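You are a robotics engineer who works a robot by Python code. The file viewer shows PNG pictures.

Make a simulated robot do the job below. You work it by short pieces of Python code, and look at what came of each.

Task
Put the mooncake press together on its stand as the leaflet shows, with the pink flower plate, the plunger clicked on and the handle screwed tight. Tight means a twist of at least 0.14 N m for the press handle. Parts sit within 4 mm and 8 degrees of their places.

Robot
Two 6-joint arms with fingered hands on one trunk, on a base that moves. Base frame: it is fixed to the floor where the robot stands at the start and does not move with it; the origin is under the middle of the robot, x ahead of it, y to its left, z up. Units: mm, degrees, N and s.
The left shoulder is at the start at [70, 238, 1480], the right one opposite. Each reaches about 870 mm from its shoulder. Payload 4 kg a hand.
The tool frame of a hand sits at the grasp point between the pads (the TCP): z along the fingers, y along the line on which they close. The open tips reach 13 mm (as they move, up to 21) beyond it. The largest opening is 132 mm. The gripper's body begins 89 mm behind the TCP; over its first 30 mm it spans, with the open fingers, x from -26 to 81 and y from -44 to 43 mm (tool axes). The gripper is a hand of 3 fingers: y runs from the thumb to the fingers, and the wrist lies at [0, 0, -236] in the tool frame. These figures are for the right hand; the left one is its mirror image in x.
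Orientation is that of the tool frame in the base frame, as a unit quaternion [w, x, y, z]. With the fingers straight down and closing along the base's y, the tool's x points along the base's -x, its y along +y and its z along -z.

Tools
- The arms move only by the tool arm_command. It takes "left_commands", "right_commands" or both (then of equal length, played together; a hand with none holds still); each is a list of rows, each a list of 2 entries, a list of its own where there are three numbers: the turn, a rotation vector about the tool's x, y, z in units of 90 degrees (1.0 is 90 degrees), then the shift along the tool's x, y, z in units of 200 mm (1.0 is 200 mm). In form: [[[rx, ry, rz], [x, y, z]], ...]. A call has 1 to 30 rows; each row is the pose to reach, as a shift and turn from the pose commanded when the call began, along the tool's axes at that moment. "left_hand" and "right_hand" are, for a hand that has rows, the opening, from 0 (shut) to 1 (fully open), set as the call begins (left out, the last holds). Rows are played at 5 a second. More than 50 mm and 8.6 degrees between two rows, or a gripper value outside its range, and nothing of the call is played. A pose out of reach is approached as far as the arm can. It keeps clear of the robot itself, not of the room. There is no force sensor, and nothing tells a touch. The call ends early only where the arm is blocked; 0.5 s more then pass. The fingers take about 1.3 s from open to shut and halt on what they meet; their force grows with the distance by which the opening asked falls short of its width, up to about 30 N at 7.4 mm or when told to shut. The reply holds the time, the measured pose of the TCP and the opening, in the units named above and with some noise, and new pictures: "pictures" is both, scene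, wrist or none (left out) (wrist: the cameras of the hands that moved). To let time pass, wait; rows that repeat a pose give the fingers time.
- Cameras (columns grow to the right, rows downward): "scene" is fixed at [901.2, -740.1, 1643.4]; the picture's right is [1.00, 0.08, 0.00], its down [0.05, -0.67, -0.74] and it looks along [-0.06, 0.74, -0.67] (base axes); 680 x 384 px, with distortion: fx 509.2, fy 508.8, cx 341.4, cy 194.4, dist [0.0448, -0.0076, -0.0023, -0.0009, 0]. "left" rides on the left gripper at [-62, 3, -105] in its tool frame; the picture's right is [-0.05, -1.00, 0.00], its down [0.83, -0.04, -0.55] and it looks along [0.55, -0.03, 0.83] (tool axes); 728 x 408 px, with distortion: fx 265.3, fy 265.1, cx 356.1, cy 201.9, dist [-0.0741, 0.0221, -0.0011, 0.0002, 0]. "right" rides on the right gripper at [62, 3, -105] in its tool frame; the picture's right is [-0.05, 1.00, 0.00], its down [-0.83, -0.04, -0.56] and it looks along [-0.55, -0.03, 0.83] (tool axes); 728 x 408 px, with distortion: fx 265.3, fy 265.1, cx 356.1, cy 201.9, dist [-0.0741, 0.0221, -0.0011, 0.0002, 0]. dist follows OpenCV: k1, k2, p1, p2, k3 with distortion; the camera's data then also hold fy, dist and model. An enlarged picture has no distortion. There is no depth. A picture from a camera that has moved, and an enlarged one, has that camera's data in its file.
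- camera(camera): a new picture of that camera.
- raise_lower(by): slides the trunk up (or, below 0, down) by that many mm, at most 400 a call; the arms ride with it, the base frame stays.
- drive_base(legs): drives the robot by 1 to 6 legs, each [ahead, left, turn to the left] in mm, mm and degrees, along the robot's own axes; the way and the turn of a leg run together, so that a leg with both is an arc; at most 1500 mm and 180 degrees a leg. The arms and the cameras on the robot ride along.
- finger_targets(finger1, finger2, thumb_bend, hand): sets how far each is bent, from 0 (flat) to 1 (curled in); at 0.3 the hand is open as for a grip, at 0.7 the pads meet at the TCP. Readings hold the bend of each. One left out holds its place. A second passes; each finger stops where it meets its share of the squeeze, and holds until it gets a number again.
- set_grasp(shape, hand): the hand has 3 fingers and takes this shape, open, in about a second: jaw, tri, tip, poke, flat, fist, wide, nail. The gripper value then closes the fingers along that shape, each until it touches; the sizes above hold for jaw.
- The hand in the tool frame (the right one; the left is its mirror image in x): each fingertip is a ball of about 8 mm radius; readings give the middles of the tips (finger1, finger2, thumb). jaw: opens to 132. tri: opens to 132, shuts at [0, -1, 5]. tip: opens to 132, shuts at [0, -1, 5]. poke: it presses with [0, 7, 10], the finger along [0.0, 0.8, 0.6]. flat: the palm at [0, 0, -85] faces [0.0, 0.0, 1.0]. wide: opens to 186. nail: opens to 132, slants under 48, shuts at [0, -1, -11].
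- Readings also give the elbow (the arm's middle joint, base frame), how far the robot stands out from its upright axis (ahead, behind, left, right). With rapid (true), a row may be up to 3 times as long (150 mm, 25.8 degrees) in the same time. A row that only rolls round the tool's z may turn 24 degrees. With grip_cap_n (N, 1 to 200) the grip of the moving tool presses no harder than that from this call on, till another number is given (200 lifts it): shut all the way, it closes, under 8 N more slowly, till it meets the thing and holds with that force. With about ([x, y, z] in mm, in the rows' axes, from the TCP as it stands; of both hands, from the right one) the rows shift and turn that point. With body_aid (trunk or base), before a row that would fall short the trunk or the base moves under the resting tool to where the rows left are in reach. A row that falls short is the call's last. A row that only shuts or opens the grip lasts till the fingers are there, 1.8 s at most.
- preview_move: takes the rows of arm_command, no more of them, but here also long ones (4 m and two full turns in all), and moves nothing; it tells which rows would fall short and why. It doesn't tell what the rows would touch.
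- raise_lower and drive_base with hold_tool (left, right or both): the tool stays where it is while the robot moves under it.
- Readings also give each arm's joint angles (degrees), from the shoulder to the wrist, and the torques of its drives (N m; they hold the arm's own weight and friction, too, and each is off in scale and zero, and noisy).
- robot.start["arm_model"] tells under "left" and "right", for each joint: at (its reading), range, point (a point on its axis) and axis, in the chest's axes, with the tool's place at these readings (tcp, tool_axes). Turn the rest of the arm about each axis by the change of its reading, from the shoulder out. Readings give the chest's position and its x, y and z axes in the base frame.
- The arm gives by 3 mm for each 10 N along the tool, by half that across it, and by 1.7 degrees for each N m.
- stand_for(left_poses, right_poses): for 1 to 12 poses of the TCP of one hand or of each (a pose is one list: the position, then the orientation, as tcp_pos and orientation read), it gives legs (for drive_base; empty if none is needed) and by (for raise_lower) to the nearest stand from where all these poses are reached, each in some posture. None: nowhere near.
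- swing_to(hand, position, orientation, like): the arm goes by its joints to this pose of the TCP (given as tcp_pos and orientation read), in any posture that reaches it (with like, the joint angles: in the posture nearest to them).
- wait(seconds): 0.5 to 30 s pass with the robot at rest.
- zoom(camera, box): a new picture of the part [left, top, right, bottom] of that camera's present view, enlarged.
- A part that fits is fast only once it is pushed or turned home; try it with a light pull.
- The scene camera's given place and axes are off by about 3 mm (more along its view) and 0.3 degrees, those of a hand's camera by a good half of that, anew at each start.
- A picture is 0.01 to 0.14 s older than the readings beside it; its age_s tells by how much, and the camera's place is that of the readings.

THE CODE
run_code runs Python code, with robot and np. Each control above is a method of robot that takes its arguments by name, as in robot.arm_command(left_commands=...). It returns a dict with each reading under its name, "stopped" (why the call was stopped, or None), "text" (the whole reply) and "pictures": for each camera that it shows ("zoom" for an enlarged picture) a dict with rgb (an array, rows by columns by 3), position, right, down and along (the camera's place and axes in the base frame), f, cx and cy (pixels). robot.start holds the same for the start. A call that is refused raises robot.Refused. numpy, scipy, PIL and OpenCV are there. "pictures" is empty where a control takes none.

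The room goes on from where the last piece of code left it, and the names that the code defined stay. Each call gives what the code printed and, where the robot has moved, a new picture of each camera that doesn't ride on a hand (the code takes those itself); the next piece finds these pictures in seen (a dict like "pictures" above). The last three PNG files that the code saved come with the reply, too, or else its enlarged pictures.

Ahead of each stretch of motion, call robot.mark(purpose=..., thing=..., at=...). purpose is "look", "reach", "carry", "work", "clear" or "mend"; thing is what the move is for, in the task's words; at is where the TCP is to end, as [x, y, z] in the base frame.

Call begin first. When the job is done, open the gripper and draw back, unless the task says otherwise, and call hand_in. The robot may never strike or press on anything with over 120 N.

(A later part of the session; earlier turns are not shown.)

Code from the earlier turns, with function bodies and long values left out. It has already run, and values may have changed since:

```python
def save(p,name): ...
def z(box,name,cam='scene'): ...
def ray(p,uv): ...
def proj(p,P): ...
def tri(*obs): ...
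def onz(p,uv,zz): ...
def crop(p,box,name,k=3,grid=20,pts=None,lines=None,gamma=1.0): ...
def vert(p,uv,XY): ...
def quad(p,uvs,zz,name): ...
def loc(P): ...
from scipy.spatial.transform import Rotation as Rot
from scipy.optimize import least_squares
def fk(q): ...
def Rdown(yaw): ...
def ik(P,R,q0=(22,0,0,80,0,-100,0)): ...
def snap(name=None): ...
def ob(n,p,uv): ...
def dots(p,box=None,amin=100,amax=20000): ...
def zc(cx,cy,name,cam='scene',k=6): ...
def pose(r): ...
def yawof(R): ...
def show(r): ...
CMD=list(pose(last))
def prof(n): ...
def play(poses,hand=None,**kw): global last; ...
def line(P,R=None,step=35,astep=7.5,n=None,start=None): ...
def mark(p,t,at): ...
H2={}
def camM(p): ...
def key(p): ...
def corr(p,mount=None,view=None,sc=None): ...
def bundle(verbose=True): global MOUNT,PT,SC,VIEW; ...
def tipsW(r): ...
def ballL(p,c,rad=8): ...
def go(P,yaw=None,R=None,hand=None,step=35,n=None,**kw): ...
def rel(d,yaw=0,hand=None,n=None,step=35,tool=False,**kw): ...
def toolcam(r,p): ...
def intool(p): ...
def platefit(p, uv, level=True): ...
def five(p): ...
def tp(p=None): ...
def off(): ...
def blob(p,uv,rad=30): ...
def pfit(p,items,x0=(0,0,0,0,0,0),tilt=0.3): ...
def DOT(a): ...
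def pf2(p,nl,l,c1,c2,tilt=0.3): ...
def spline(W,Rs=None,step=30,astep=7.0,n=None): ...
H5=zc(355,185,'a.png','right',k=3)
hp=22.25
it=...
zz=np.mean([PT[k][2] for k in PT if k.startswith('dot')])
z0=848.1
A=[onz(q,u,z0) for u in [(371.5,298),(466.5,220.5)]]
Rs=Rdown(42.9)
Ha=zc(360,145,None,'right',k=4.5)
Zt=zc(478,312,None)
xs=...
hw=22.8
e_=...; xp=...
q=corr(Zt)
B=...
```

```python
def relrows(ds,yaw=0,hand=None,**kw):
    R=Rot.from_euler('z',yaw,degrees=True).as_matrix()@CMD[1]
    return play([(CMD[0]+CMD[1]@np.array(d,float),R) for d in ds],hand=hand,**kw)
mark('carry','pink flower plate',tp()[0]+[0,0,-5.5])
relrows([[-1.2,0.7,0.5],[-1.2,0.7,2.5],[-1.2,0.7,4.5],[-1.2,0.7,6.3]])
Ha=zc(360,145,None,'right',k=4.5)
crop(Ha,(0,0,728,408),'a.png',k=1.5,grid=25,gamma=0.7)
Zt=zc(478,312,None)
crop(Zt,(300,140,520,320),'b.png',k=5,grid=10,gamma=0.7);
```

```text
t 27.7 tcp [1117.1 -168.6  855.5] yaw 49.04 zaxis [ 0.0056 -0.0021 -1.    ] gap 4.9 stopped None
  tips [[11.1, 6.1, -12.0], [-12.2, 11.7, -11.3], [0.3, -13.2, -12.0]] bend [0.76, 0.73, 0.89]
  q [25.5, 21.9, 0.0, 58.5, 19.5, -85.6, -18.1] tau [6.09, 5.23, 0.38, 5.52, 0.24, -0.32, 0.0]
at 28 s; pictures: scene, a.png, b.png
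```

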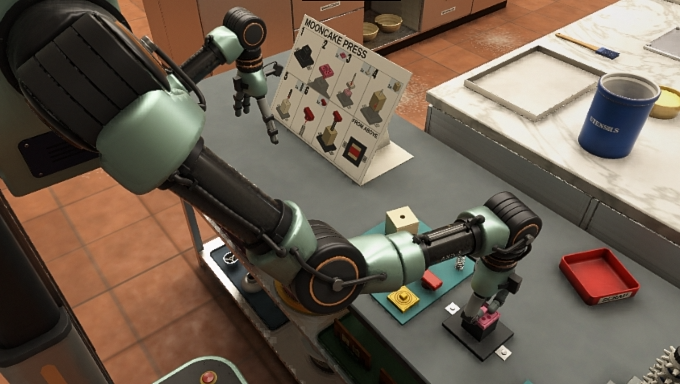

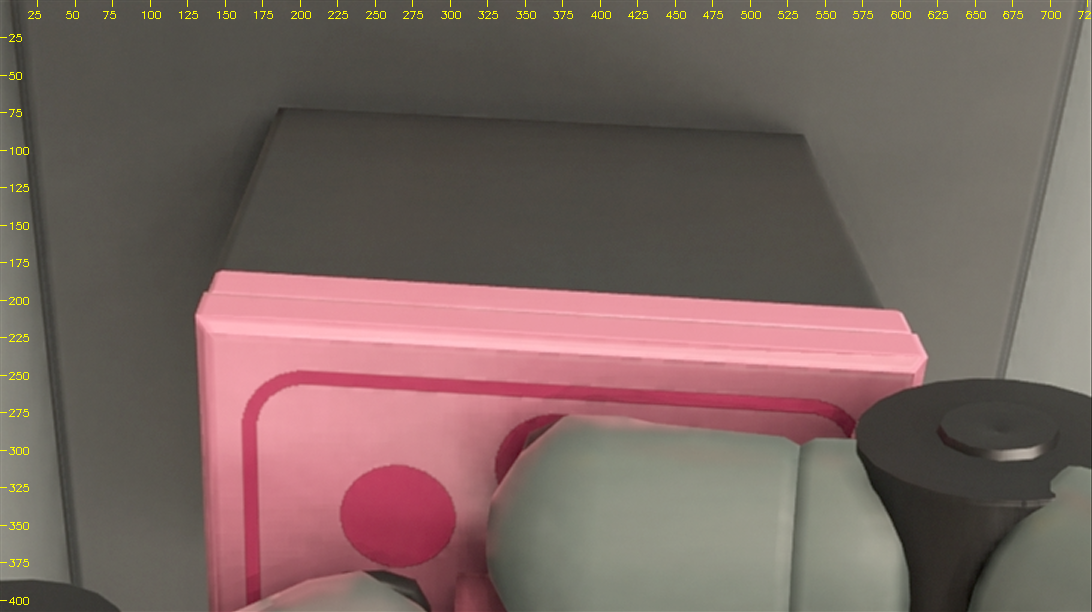

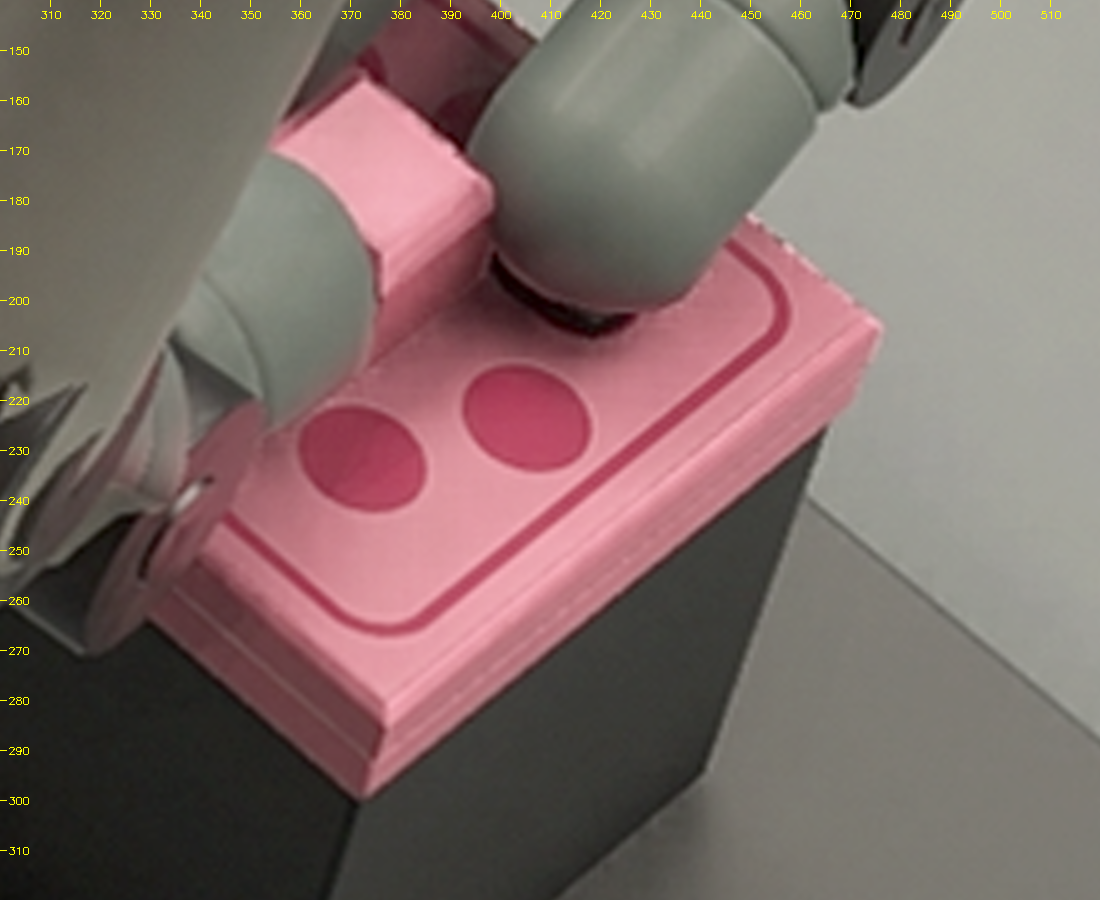

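```python
mark('clear','pink flower plate',tp()[0]+[0,0,36])
CMDseat=[CMD[0].copy(),CMD[1].copy()]
relrows([[0,0,-0.8],[0,0,-1.5],[0,0,-3],[0,0,-9],[0,0,-20],[2,0,-31],[5,0,-38]],hand=26/132)
last=robot.set_grasp(shape='jaw',hand='right');show(last)
v=snap('v.png')
Hp=zc(360,155,'a.png','right',k=3.6)
Zt=zc(478,312,'b.png')
print(dots(Hp))
```

```text
t 30.3 tcp [1114.6 -165.5  893. ] yaw 49.04 zaxis [-0.0051 -0.0023 -1.    ] gap 25.2 stopped None
  tips [[11.8, 20.2, -10.8], [-12.4, 21.1, -11.1], [0.2, -21.1, -10.8]] bend [0.68, 0.67, 0.52]
  q [24.7, 23.2, 0.0, 66.1, 21.0, -92.6, -16.0] tau [8.71, 5.25, 0.57, 6.58, 0.01, -0.22, -0.05]
t 31.2 tcp [1114.7 -165.5  892.8] yaw 49.04 zaxis [-0.0058 -0.0042 -1.    ] gap 129.8 stopped None
  tips [[11.9, 69.6, 7.0], [-11.8, 69.2, 6.3], [0.2, -74.3, 4.6]] bend [0.32, 0.33, 0.31]
  q [24.8, 23.1, 0.0, 66.0, 21.0, -92.6, -16.1] tau [8.03, 5.09, 0.03, 7.95, 0.09, -0.17, 0.04]
[(372.2, 338.9, 34.0, 43.3, 1.0), (314.9, 319.2, 37.0, 43.1, 1.0), (434.0, 315.4, 32.5, 41.2, 0.95), (290.4, 266.2, 40.5, 45.7, 1.0), (461.9, 261.6, 37.7, 44.5, 1.0), (377.5, 267.6, 76.3, 106.6, 0.43), (317.6, 208.0, 43.8, 47.1, 1.0), (442.8, 205.6, 41.1, 47.0, 1.0), (382.5, 181.5, 44.2, 48.4, 1.0)]
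at 31 s; pictures: scene, v.png, a.png, b.png
```

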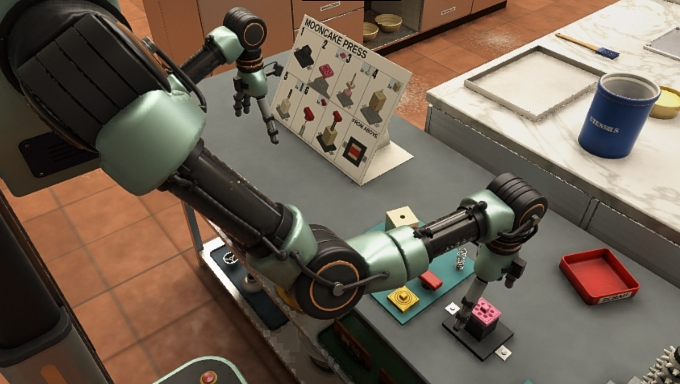

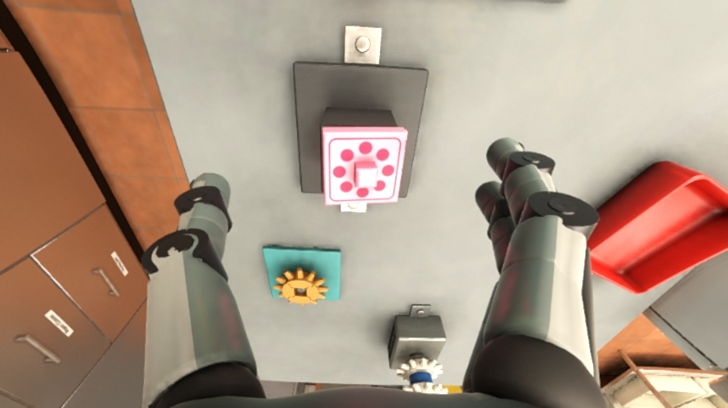

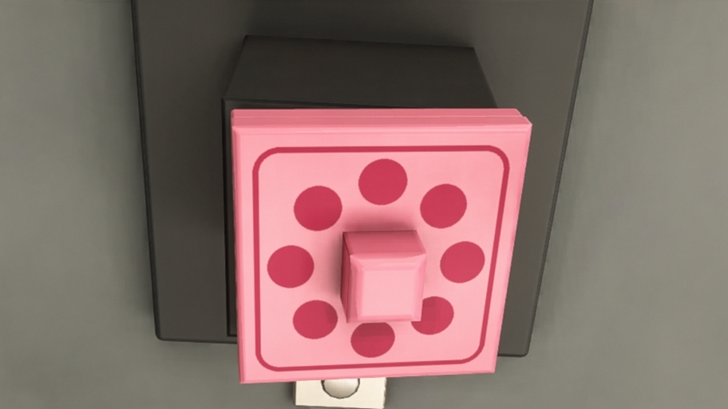

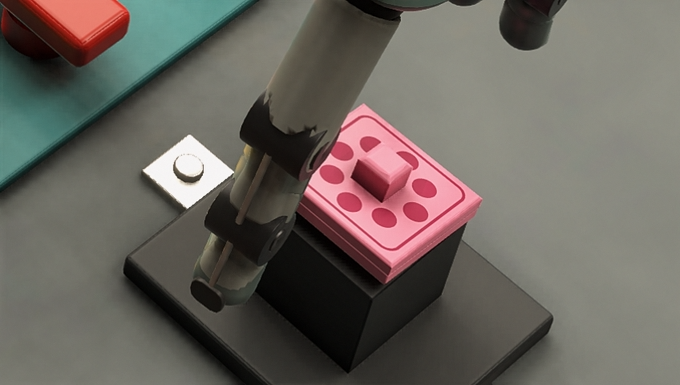

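```python
it=[(DOT(a),u,.3) for a,u in [(-90,(290.4,266.2)),(-45,(317.6,208.0)),(0,(382.5,181.5)),(45,(442.8,205.6)),(90,(461.9,261.6)),(180,(372.2,338.9)),(-135,(314.9,319.2))]]
it+=[((22.8,-22.8,1),(231,126),1),((22.8,22.8,1),(532,124),1),((-22.8,22.8,1),(494,372),1),((-22.8,-22.8,1),(240,383),1)]
xp,e_=pfit(Hp,it,x0=(0,0,35,0,0,0),tilt=20);print('plate',xp,e_)
xs,e_=pfit(Hp,[((hp,-hp,0.4),(222.5,97),1),((-hp,-hp,0.4),(227,337),1.5),((hp,-hp,39.8),(246,35),1),((hp,hp,39.8),(474,47),1)],x0=(0,0,44,0,0,0),tilt=0.3);print('stand in tool',xs,e_)
crop(Zt,(280,90,500,320),'a.png',k=4.5,grid=10,gamma=0.7);
```

```text
plate [-5.600e+00  3.470e+00  3.068e+01  7.930e+00 -1.000e-02  5.310e+00] 1.4
stand in tool [-4.840e+00 -1.200e-01  4.108e+01 -3.000e-02 -3.000e-02  6.020e+00] 0.5
at 31 s; pictures: a.png
```

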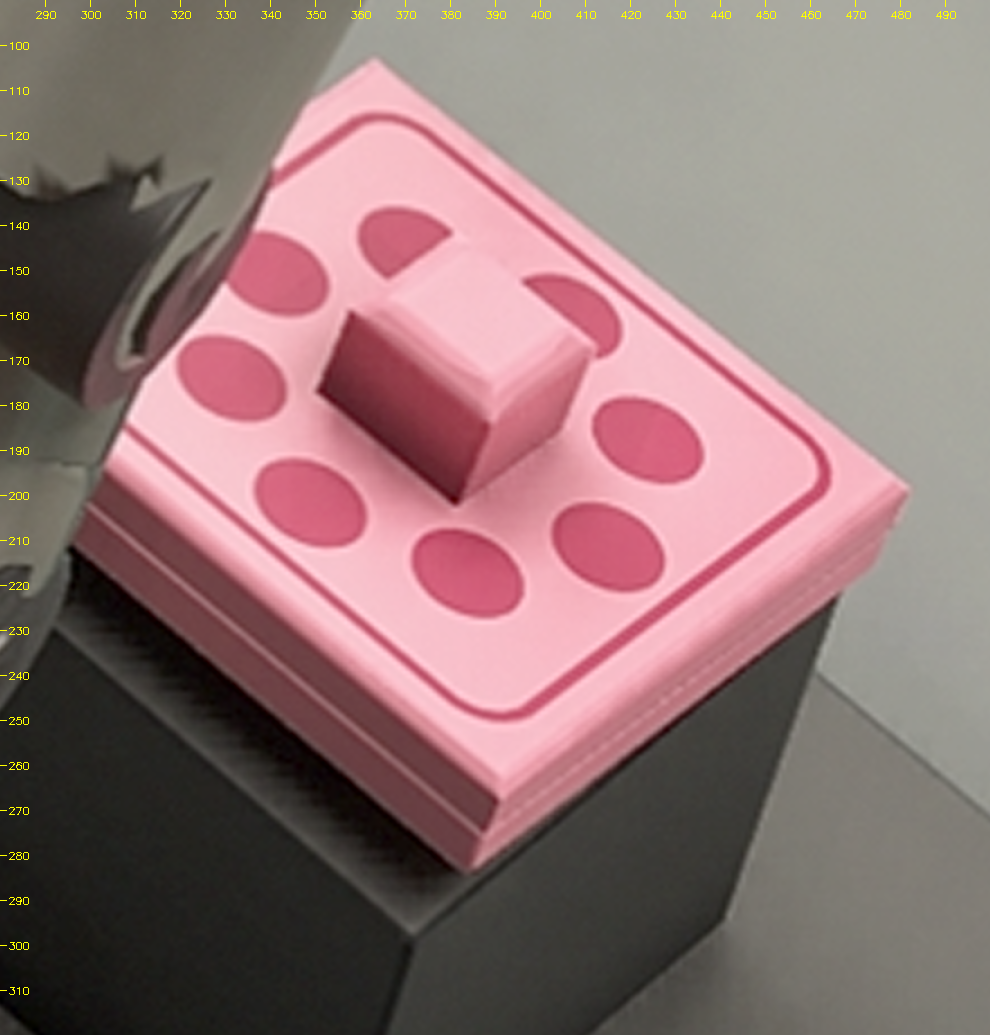

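```python
Rn=Rdown(yawof(CMD[1])-6.0)
Pn=CMD[0]+CMD[1]@np.array([-4.84,-0.12,41.08])-Rn@np.array([0,1.0,9.5])
mark('mend','pink flower plate',Pn+off())
play(line(Pn,Rn,n=6),hand=68/132,grip_cap_n=10)
Ha=zc(360,150,None,'right',k=3.6)
crop(Ha,(0,0,728,408),'a.png',k=1.5,grid=25,gamma=0.7)
Zt=zc(478,312,'b.png')
print(dots(Ha))
```

```text
t 32.9 tcp [1119.2 -169.9  861.1] yaw 43.12 zaxis [-0.0034 -0.0029 -1.    ] gap 71.6 stopped None
  tips [[12.4, 41.7, 5.6], [-11.7, 42.5, 5.6], [0.3, -47.1, 4.0]] bend [0.5, 0.5, 0.48]
  q [25.6, 22.2, 0.0, 59.3, 20.0, -87.0, -12.2] tau [7.9, 5.57, 0.33, 7.64, 0.09, -0.22, 0.0]
[(325.1, 405.4, 6.4, 28.4, 0.9), (469.9, 397.3, 25.9, 46.1, 0.93), (285.6, 366.5, 48.6, 57.3, 1.0), (496.7, 340.3, 46.8, 57.3, 1.0), (389.1, 345.5, 90.2, 122.4, 0.58), (310.9, 295.1, 53.4, 59.9, 1.0), (466.7, 276.6, 51.2, 60.1, 1.0), (234.0, 298.7, 8.2, 223.4, 0.68), (387.9, 255.6, 55.1, 61.6, 1.0), (555.1, 187.2, 124.4, 144.3, 0.25)]
at 33 s; pictures: scene, a.png, b.png
```

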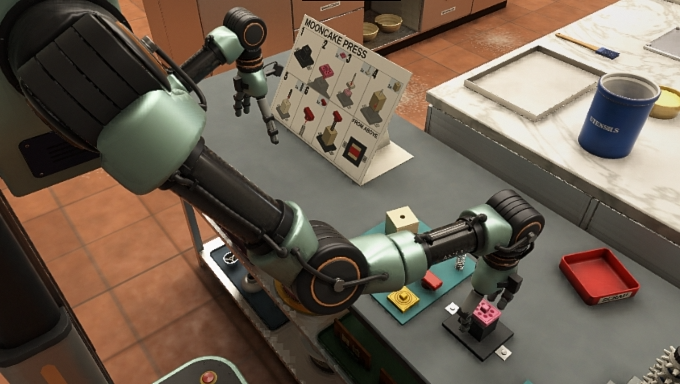

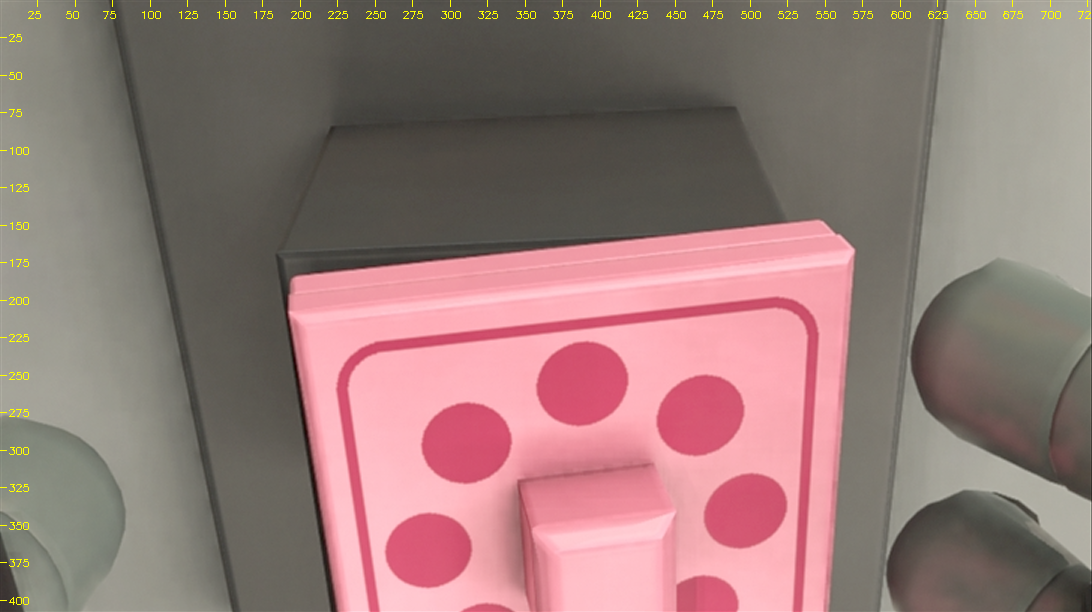

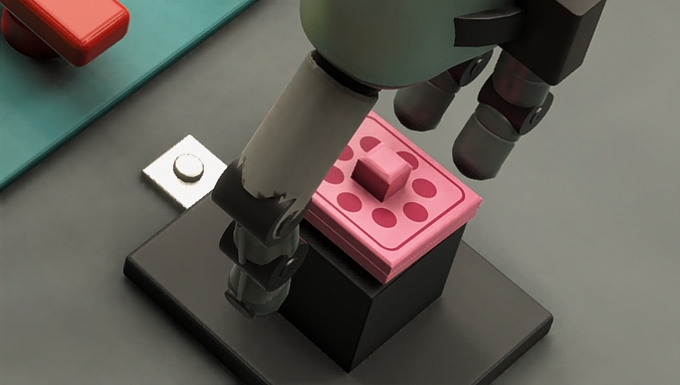

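```python
xs,e_=pfit(Ha,[((hp,-hp,0.4),(184,168),1),((hp,-hp,39.8),(220,84),1),((hp,hp,39.8),(490,71),1)],x0=(0,0,10,0,0,0),tilt=0.2);print('stand in tool',xs,e_)
mark('mend','pink flower plate',tp()[0])
play([tuple(CMD)]*3,hand=48/132)
Ha=zc(360,165,None,'right',k=3.2)
crop(Ha,(0,0,728,408),'a.png',k=1.5,grid=25,gamma=0.7)
Zt=zc(478,312,'b.png')
print(dots(Ha))
```

```text
stand in tool [-0.14  1.03 10.56 -0.04 -0.04  0.29] 0.2
t 34.3 tcp [1119.1 -170.1  861.1] yaw 43.12 zaxis [-0.0034 -0.0029 -1.    ] gap 47.4 stopped None
  tips [[11.9, 31.4, 4.6], [-12.6, 31.8, 4.9], [-0.3, -33.0, 3.7]] bend [0.55, 0.56, 0.56]
  q [25.5, 22.2, 0.0, 59.3, 20.0, -87.0, -12.2] tau [8.65, 5.15, -0.05, 7.07, -0.04, -0.14, 0.04]
[(364.5, 357.3, 31.5, 48.2, 0.97), (302.3, 335.2, 38.0, 52.2, 0.98), (426.7, 331.3, 38.1, 47.1, 1.0), (323.4, 303.8, 7.6, 43.4, 0.84), (267.8, 282.1, 42.4, 49.8, 1.0), (455.2, 275.6, 42.8, 50.3, 1.0), (357.3, 249.9, 48.8, 91.7, 0.93), (289.7, 222.0, 46.2, 52.4, 1.0), (427.7, 216.6, 46.8, 52.1, 1.0), (220.9, 203.4, 7.3, 86.6, 0.77), (357.3, 192.6, 49.4, 53.7, 1.0), (493.9, 208.6, 7.4, 164.9, 0.7), (364.3, 157.5, 7.1, 513.3, 0.57)]
at 34 s; pictures: scene, a.png, b.png
```

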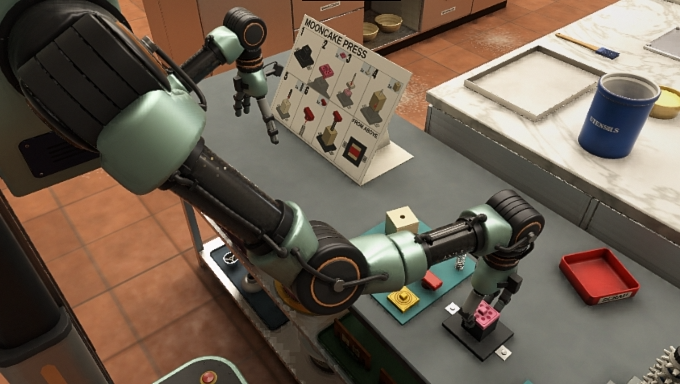

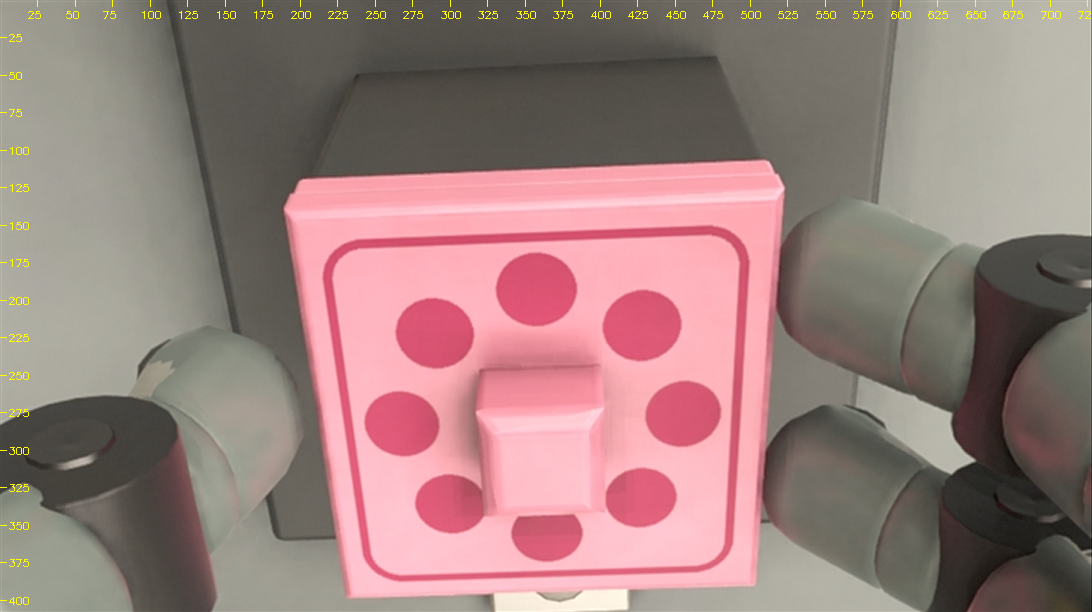

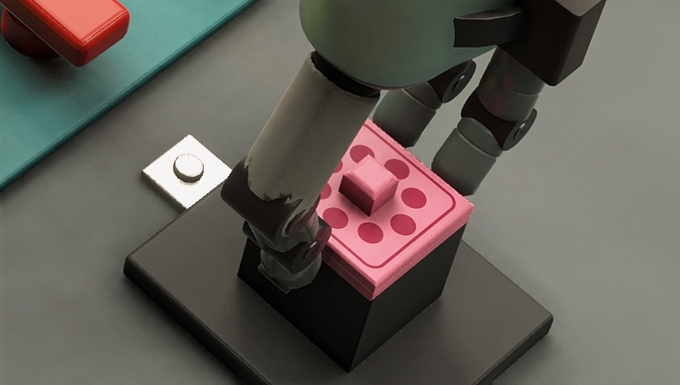

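```python
it=[(DOT(a),u,.3) for a,u in [(-90,(267.8,282.1)),(-45,(289.7,222.0)),(0,(357.3,192.6)),(45,(427.7,216.6)),(90,(455.2,275.6))]]
it+=[((22.8,-22.8,1),(189,139),1),((22.8,22.8,1),(522.5,125),1),((-22.8,22.8,1),(503,389.5),1),((-22.8,-22.8,1),(231,398),1)]
xp,e_=pfit(Ha,it,tilt=20);print('plate',xp,e_)
# commanded pose that puts the TCP on the press axis at the plate's top
AX_CMD=CMD[0]+CMD[1]@xp[:3];AX_YAW=yawof(CMD[1])-xp[5];print(AX_CMD,AX_YAW)
PLc=np.mean([PT['pl'+k] for k in ('NL','NR','FR','FL')],0);print(PLc)
if abs(xp[3])<1.5 and abs(xp[4])<1.5:
    o=np.array([-2,-1,1.0]);T=np.array([PLc[0],PLc[1],846])
    mark('reach','plunger',T)
    c0=CMD[0].copy()
    rows=[tuple(CMD),tuple(CMD)]+spline([c0+[0,0,34],c0+[-25,25,34],T-o+[12,-10,36],T-o],Rdown(42.0),step=26)
    play(rows,hand=66/132)
    v=snap('v.png')
    Hq=zc(355,180,None,'right',k=2.6)
    crop(Hq,(0,0,728,408),'a.png',k=1.5,grid=25)
```

```text
plate [-0.05  0.76  2.43 -0.38 -0.22  0.37] 0.9
[1120.32052952 -168.70591675  856.70727549] 42.739999999999995
[955.05647516 -41.4083652  816.32474313]
t 38.5 tcp [955.7 -40.8 846.5] yaw 42.20 zaxis [-0.0079 -0.0031 -1.    ] gap 65.0 stopped None
  tips [[13.1, 41.3, 5.0], [-12.4, 40.6, 5.5], [0.7, -42.2, 3.3]] bend [0.5, 0.5, 0.5]
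  q [14.7, -1.6, 0.0, 78.2, -1.5, -93.0, 0.3] tau [6.88, -0.39, 0.57, 7.86, 0.01, -0.2, 0.03]
at 39 s; pictures: scene, v.png, a.png
```

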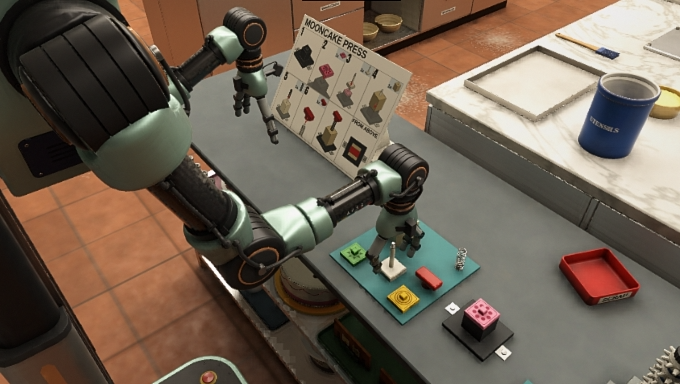

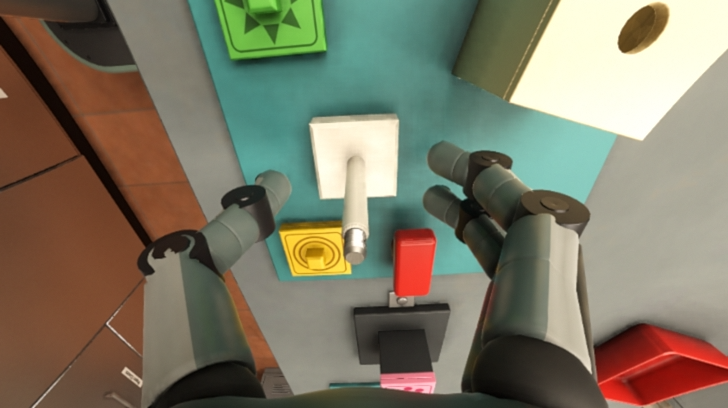

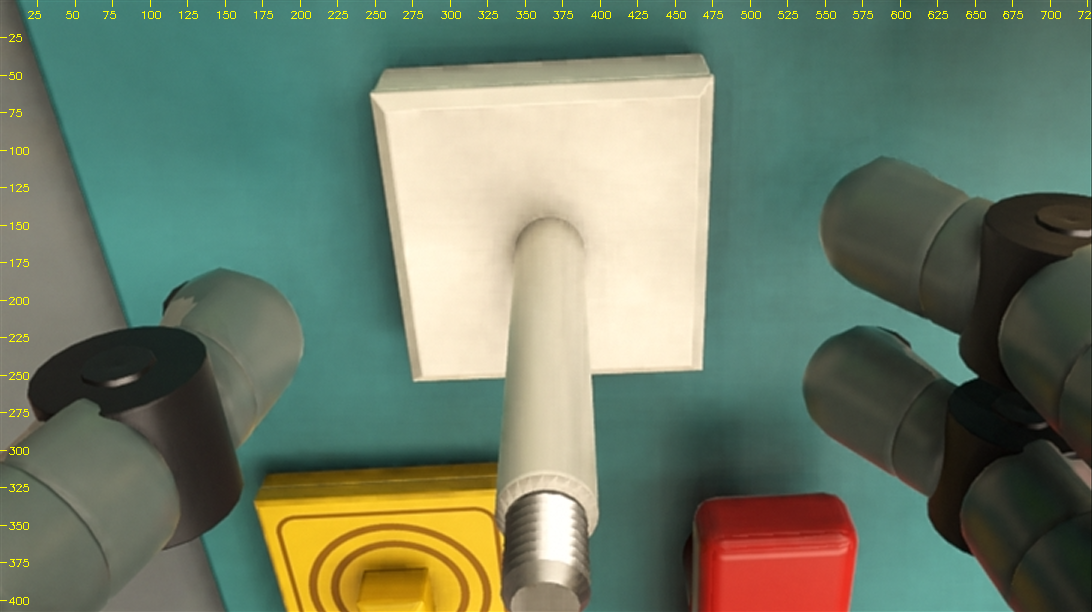

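```python
print([np.linalg.norm(PT['pl'+a]-PT['pl'+b]).round(1) for a,b in [('NL','FL'),('FL','FR'),('FR','NR'),('NR','NL')]])
hq=22.9
xq,e_=pfit(Hq,[((hq,-hq,0),(246,62),1),((hq,hq,0),(475.5,50),1),((-hq,hq,0),(468,246),1),((-hq,-hq,0),(275.5,254),1)],x0=(0,0,30,0,0,0),tilt=0.4);print(xq,e_)
q=intool(Hq);Rq=Rot.from_rotvec(np.radians(xq[3:]))
for u,c in [((254,46),(hq,-hq,0)),((468,35.5),(hq,hq,0))]:
    print('bottom',vert(q,u,Rq.apply(c)+xq[:3])-xq[2])
Hr=zc(355,245,'b.png','right',k=6)
d=np.array([xq[0],xq[1]+0.5,xq[2]+11.1-14.3]);print(d)
mark('reach','plunger',tp()[0]+CMD[1]@d)
Rn=Rdown(yawof(CMD[1])-xq[5])
play([(CMD[0]+CMD[1]@np.array([d[0],d[1],dz]),Rn) for dz in (6,14,d[2]-5,d[2]-1.5,d[2])],hand=58/132)
Hq=zc(355,180,None,'right',k=3)
crop(Hq,(0,0,728,408),'a.png',k=1.5,grid=25);
```

```text
[np.float64(46.0), np.float64(45.9), np.float64(45.9), np.float64(46.1)]
[ 1.24 -0.84 28.18 -0.04 -0.07 -0.  ] 0.4
bottom 11.334831574344001
bottom 10.960995650194796
[ 1.24 -0.34 24.98]
t 39.8 tcp [954.1 -40.2 822.5] yaw 42.20 zaxis [-0.0079 -0.0031 -1.    ] gap 57.6 stopped None
  tips [[11.7, 37.0, 5.0], [-12.1, 36.5, 4.9], [0.2, -38.0, 3.8]] bend [0.53, 0.53, 0.53]
  q [14.9, -1.8, 0.0, 73.6, -1.7, -88.7, 0.4] tau [7.53, -0.84, 0.37, 7.85, -0.01, -0.02, 0.05]
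at 40 s; pictures: scene, b.png, a.png
```

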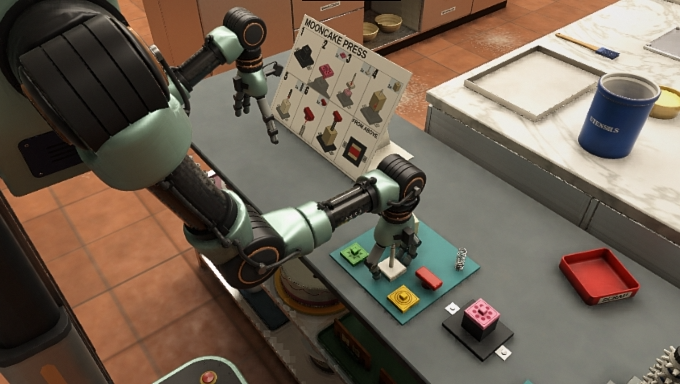

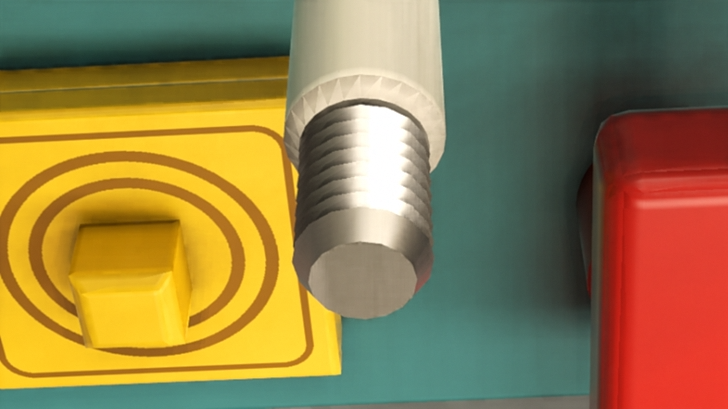

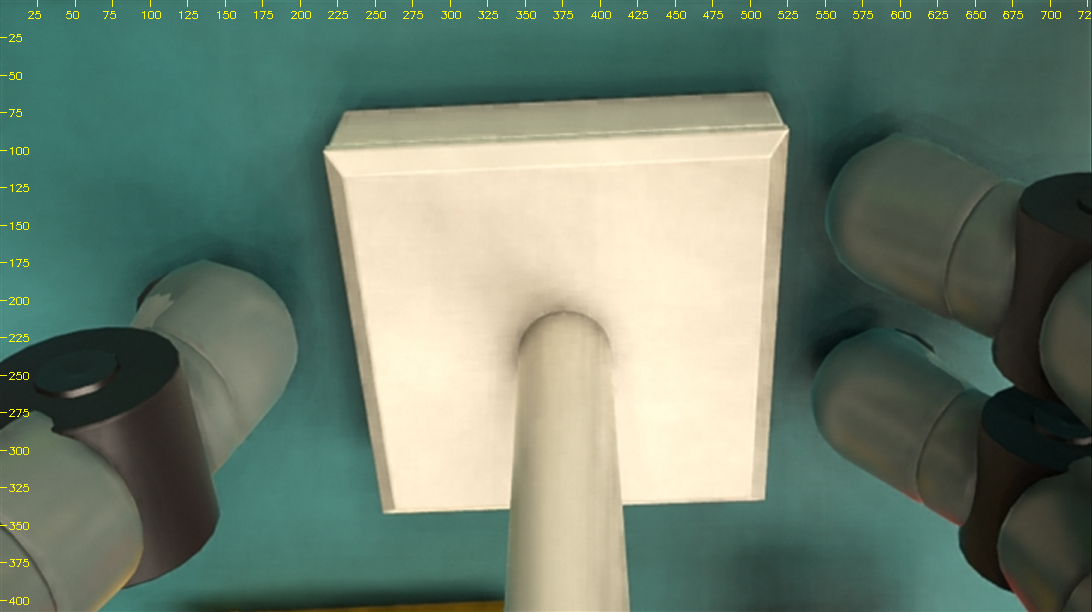

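```python
def plfit(p,uv,tilt=0.4):
    return pfit(p,[(m,u,1) for m,u in zip([(hq,-hq,0),(hq,hq,0),(-hq,hq,0),(-hq,-hq,0)],uv) if u is not None],x0=(0,0,4,0,0,0),tilt=tilt)
xq,e_=plfit(Hq,[(215.5,101),(526,86),(509,332.5),(255.5,342.5)]);print(xq,e_)
d=[xq[0],xq[1]+0.5,xq[2]+11.1-12.2];print(d)
mark('reach','plunger',tp()[0]+CMD[1]@d)
relrows([[d[0],d[1],d[2]*0.5],d])
Hq=zc(355,180,None,'right',k=3)
crop(Hq,(0,0,728,408),'a.png',k=1.5,grid=25);
```

```text
[-0.93  0.7   4.54  0.07 -0.03  0.17] 0.6
[np.float64(-0.93), np.float64(1.2), np.float64(3.4400000000000013)]
t 40.5 tcp [954.8 -40.3 820.4] yaw 42.20 zaxis [ 8.0e-04  1.8e-03 -1.0e+00] gap 57.0 stopped None
  tips [[11.6, 35.4, 5.5], [-12.1, 36.0, 4.9], [0.2, -38.0, 3.8]] bend [0.53, 0.53, 0.53]
  q [15.1, -1.7, 0.0, 72.8, -1.6, -87.8, 0.4] tau [5.4, -1.34, 0.62, 5.85, 0.22, 0.03, 0.08]
at 41 s; pictures: scene, a.png
```

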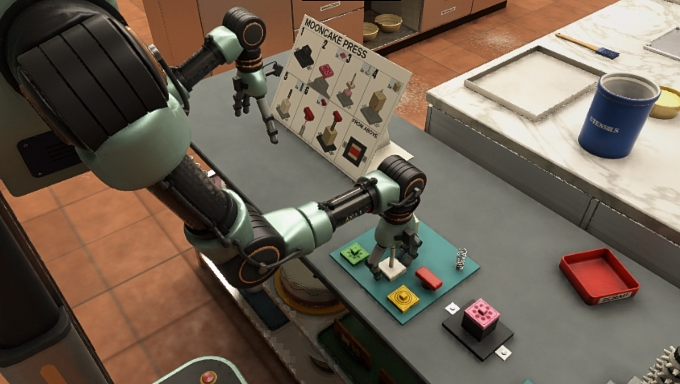

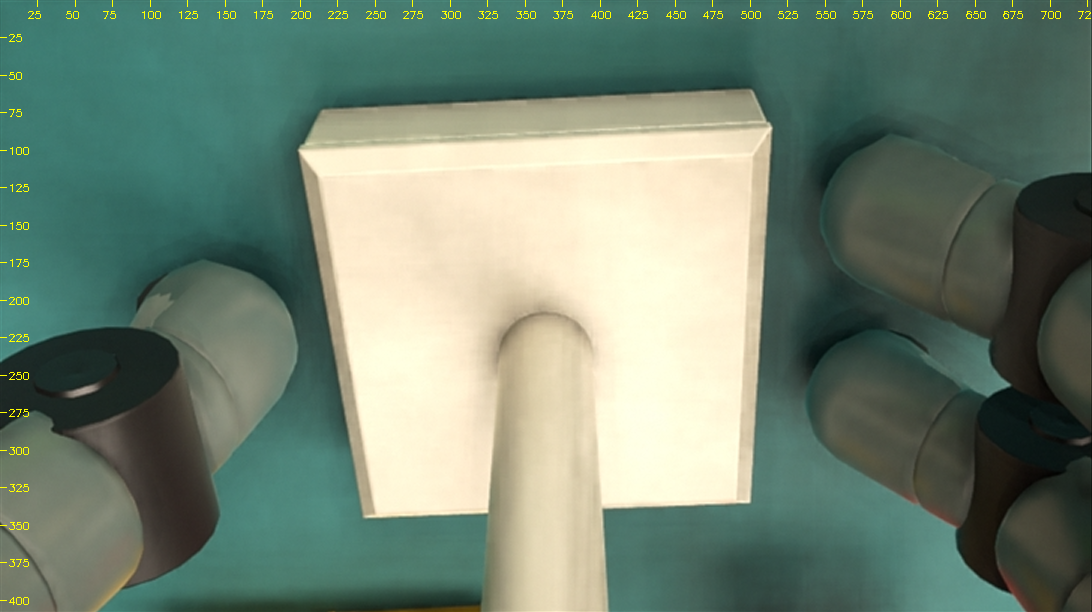

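```python
xq,e_=plfit(Hq,[(198.5,100),(514.5,84.5),(499.5,335),(242,345.5)]);print(xq,e_)
mark('reach','plunger',tp()[0])
play([tuple(CMD)]*4,hand=0.0,grip_cap_n=15)
Hq=zc(355,180,None,'right',k=3)
crop(Hq,(0,0,728,408),'a.png',k=1.5,grid=25);
```

```text
[ 0.1  -1.32  2.61  0.12 -0.05  0.16] 0.5
t 41.8 tcp [956.5 -37.9 819.8] yaw 42.20 zaxis [ 8.0e-04  1.8e-03 -1.0e+00] gap 42.6 stopped None
  tips [[11.8, 28.4, 5.3], [-11.9, 29.1, 4.2], [-0.2, -28.9, 4.0]] bend [0.57, 0.57, 0.57]
  q [15.2, -1.6, 0.0, 72.8, -1.5, -87.8, 0.4] tau [5.22, -0.5, 0.3, 6.53, -0.11, -0.46, 0.01]
at 42 s; pictures: scene, a.png
```

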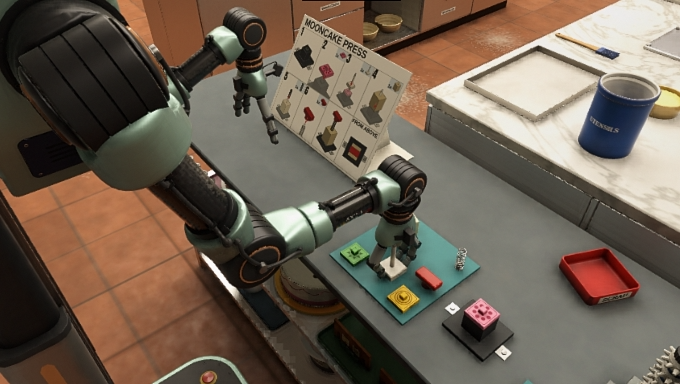

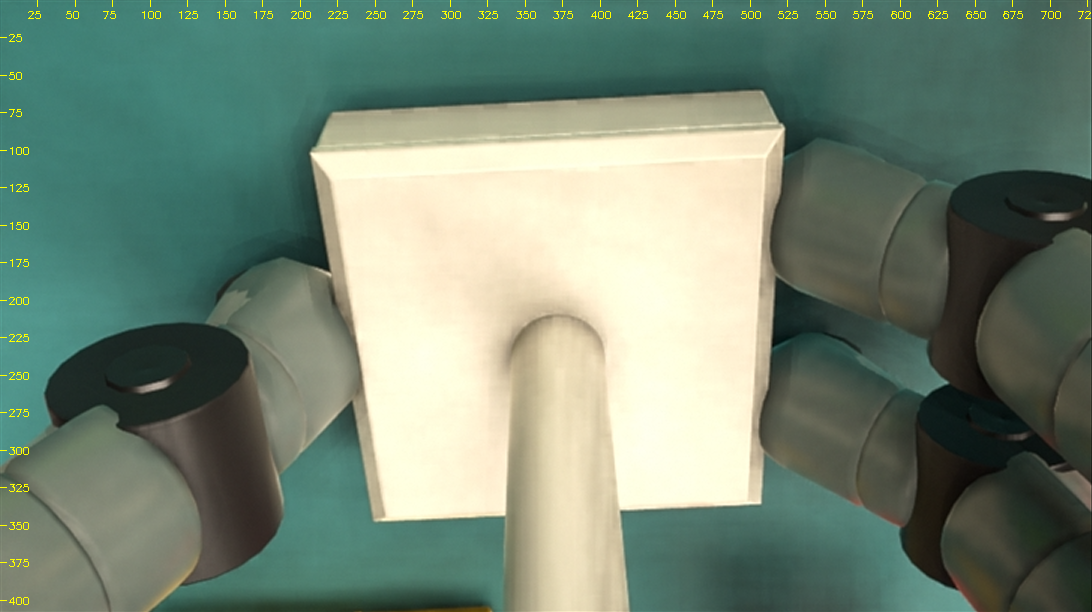

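```python
print(plfit(Hq,[(206.5,102),(523,85),(506.5,336),(249,347.5)]))
mark('carry','plunger',tp()[0]+[0,0,18])
play([(CMD[0]+[0,0,d],CMD[1]) for d in (3,8,14,20)])
Hq=zc(355,180,None,'right',k=3)
crop(Hq,(0,0,728,408),'a.png',k=1.5,grid=25);
Hr=zc(355,330,'b.png','right',k=4)
```

```text
(array([-0.06, -0.11,  2.34,  0.25, -0.08,  0.03]), np.float64(0.9))
t 43.0 tcp [955.5 -39.7 838. ] yaw 42.25 zaxis [-0.0037  0.0016 -1.    ] gap 42.5 stopped None
  tips [[11.8, 28.4, 5.3], [-11.9, 29.1, 4.2], [-0.2, -28.9, 4.0]] bend [0.57, 0.58, 0.57]
  q [14.8, -1.7, 0.0, 76.7, -1.6, -91.5, 0.3] tau [6.71, -0.58, 0.35, 7.26, 0.1, -0.23, 0.03]
at 43 s; pictures: scene, a.png, b.png
```

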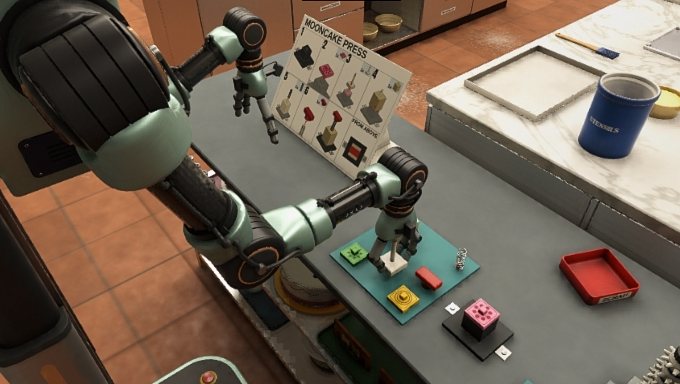

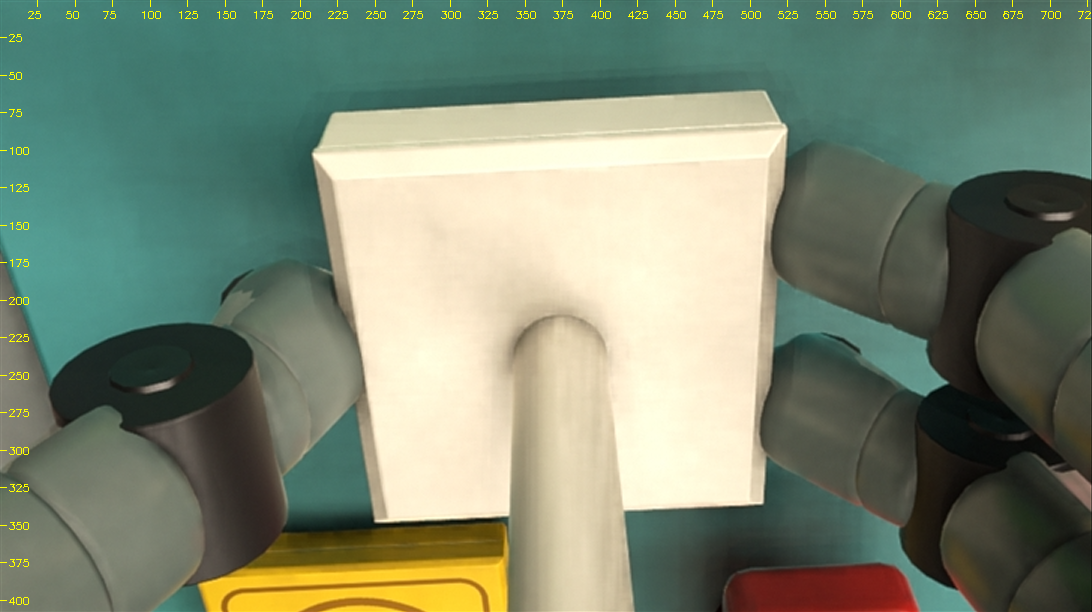

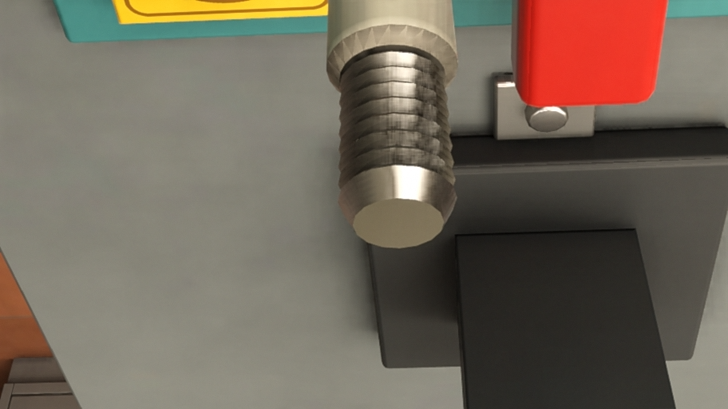

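```python
def mfit(obs,x0=(0,0,0,0,0,0),tilt=0.4):
    qs=[(intool(p),np.array([i[0] for i in it],float),np.array([i[1] for i in it],float),np.array([i[2] for i in it],float)[:,None]) for p,it in obs]
    def f(x):
        R=Rot.from_rotvec(np.radians(x[3:]))
        return np.concatenate([((proj(q,R.apply(X)+x[:3])-uv)/sg).ravel() for q,X,uv,sg in qs]+[x[3:5]/tilt])
    s=least_squares(f,x0);return s.x.round(2),np.abs(s.fun).max().round(1)
CQ=[(hq,-hq,0),(hq,hq,0),(-hq,hq,0),(-hq,-hq,0)]
xq,e_=mfit([(Hq,[(m,u,1) for m,u in zip(CQ,[(207.5,103),(525,85),(508,336),(250,348.5)])]),(Hr,[((0,0,-73.3),(398,223),3)])],tilt=5);print(xq,e_)
Rt=Rdown(AX_YAW+xq[5])
Tc=AX_CMD+[0,0,17]-Rt@np.array([xq[0],xq[1],xq[2]+11.1]);print(Tc)
mark('carry','plunger',Tc+[-1,-1,1])
c0=CMD[0].copy()
play(spline([c0+[0,0,58],Tc+[-40,30,16],Tc+[0,0,12],Tc],Rt,step=26))
Ha=zc(360,150,None,'right',k=3.6)
crop(Ha,(0,0,728,408),'a.png',k=1.5,grid=25,gamma=0.8)
Zt=zc(480,302,None)
crop(Zt,(230,100,520,350),'b.png',k=4,grid=10,gamma=0.8);
```

```text
[-0.25  0.14  2.58  0.87 -0.73  0.08] 1.5
[1120.0479162  -168.61770122  887.38727549]
t 46.0 tcp [1117.5 -169.8  888.8] yaw 42.61 zaxis [ 0.001  -0.0026 -1.    ] gap 42.5 stopped None
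  tips [[11.8, 28.4, 5.3], [-11.9, 29.1, 4.2], [-0.2, -28.9, 4.0]] bend [0.57, 0.58, 0.57]
  q [24.3, 23.5, 0.0, 65.9, 21.2, -91.8, -10.0] tau [8.06, 4.96, 0.27, 7.54, -0.07, -0.16, 0.13]
at 46 s; pictures: scene, a.png, b.png
```

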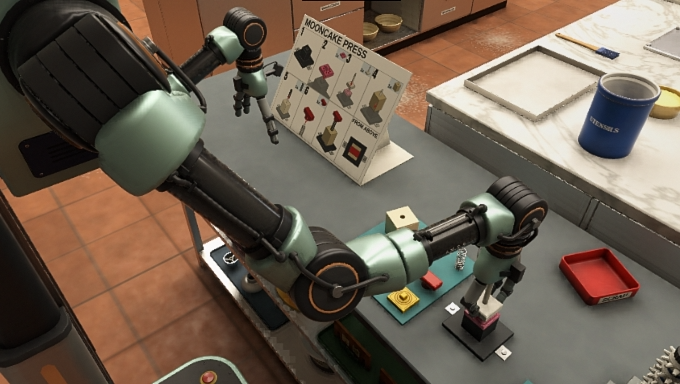

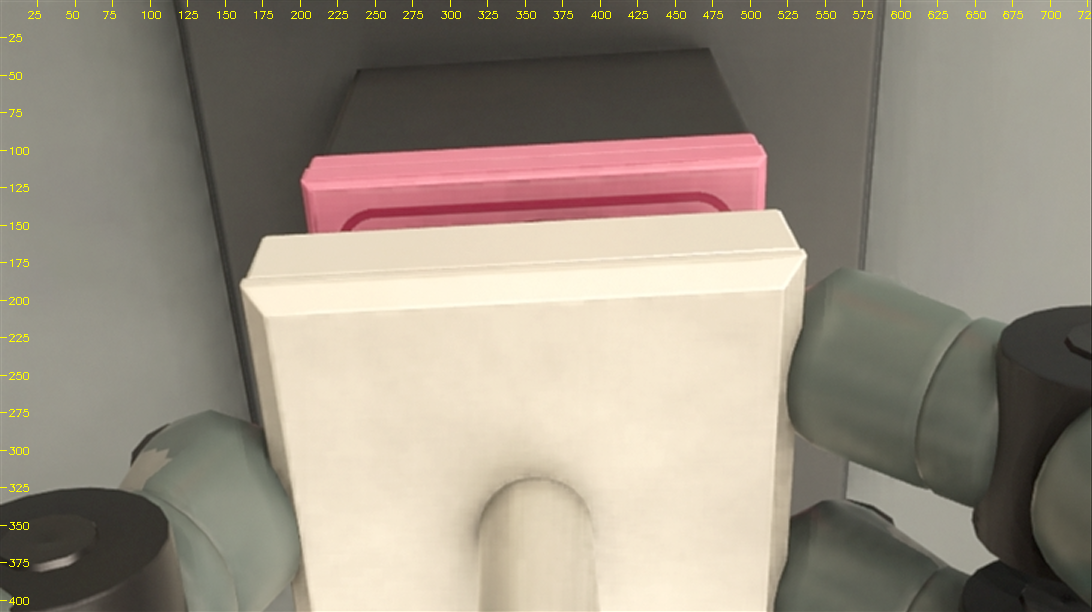

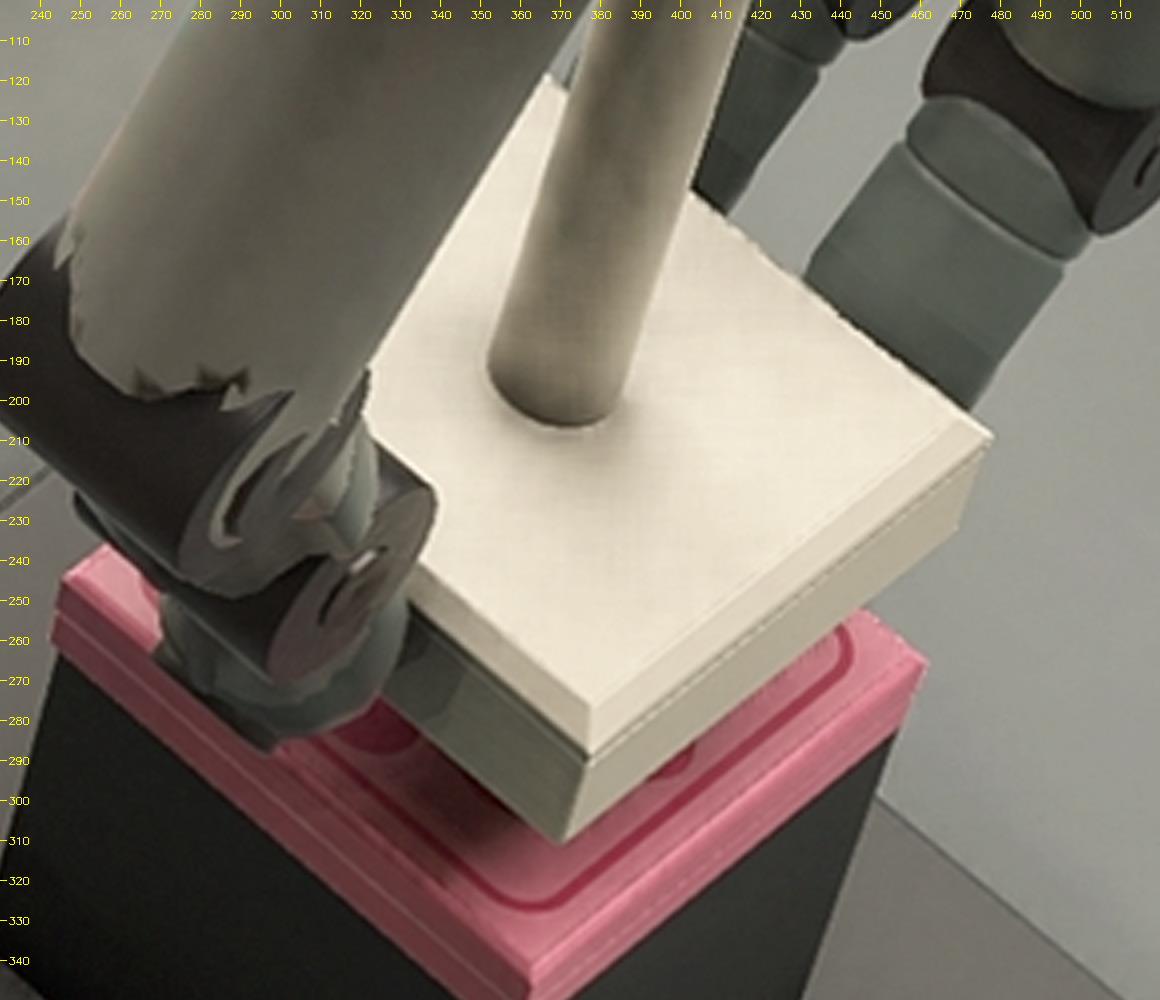

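```python
def platestand(Ha,c1,c2,b1,b2,z0=20):
    return pfit(Ha,[((22.9,-22.9,1),c1,1),((22.9,22.9,1),c2,1),((hp,-hp,48.1),b1,1.5),((hp,hp,48.1),b2,1.5)],x0=(0,0,z0,0,0,0),tilt=0.3)
xp,e_=platestand(Ha,(200.5,122),(511,104),(237,46),(472.5,31.5));print('plate',xp,e_)
x2,e_=pfit(Ha,[(CQ[0],(160,190),1),(CQ[1],(537.5,170),1)],x0=(0,0,3,0,0,0),tilt=0.01);print('plunger',x2,e_)
Rq=Rot.from_rotvec(np.radians(xq[3:]));bot=xq[:3]+Rq.apply([0,0,11.1]);print('plunger bottom',bot,'to go',xp[:3]-bot)
q=corr(Zt);zp_=848.5+7.3;dz=xp[2]+1-xq[2]
A=[onz(q,u,zp_) for u in [(362.5,346),(462,266)]];B=[onz(q,u,zp_+dz) for u in [(377.5,288.5),(478,209.5)]]
print('scene: plunger-plate',Rs.T@(np.mean(B,0)-np.mean(A,0)),[np.degrees(np.arctan2(*(X[1]-X[0])[1::-1])) for X in (A,B)])
```

```text
plate [-0.72  1.34 30.03 -0.06  0.24 -0.39] 0.8
plunger [-0.1   0.27  2.34  0.   -0.   -0.2 ] 0.0
plunger bottom [-0.39129706 -0.02863408 13.6778195 ] to go [-0.32870294  1.36863408 16.3521805 ]
scene: plunger-plate [  1.03037231  -0.471569   -28.45      ] [np.float64(42.2947849370142), np.float64(42.070334071321994)]
at 46 s; pictures: none, as the robot has not moved
```

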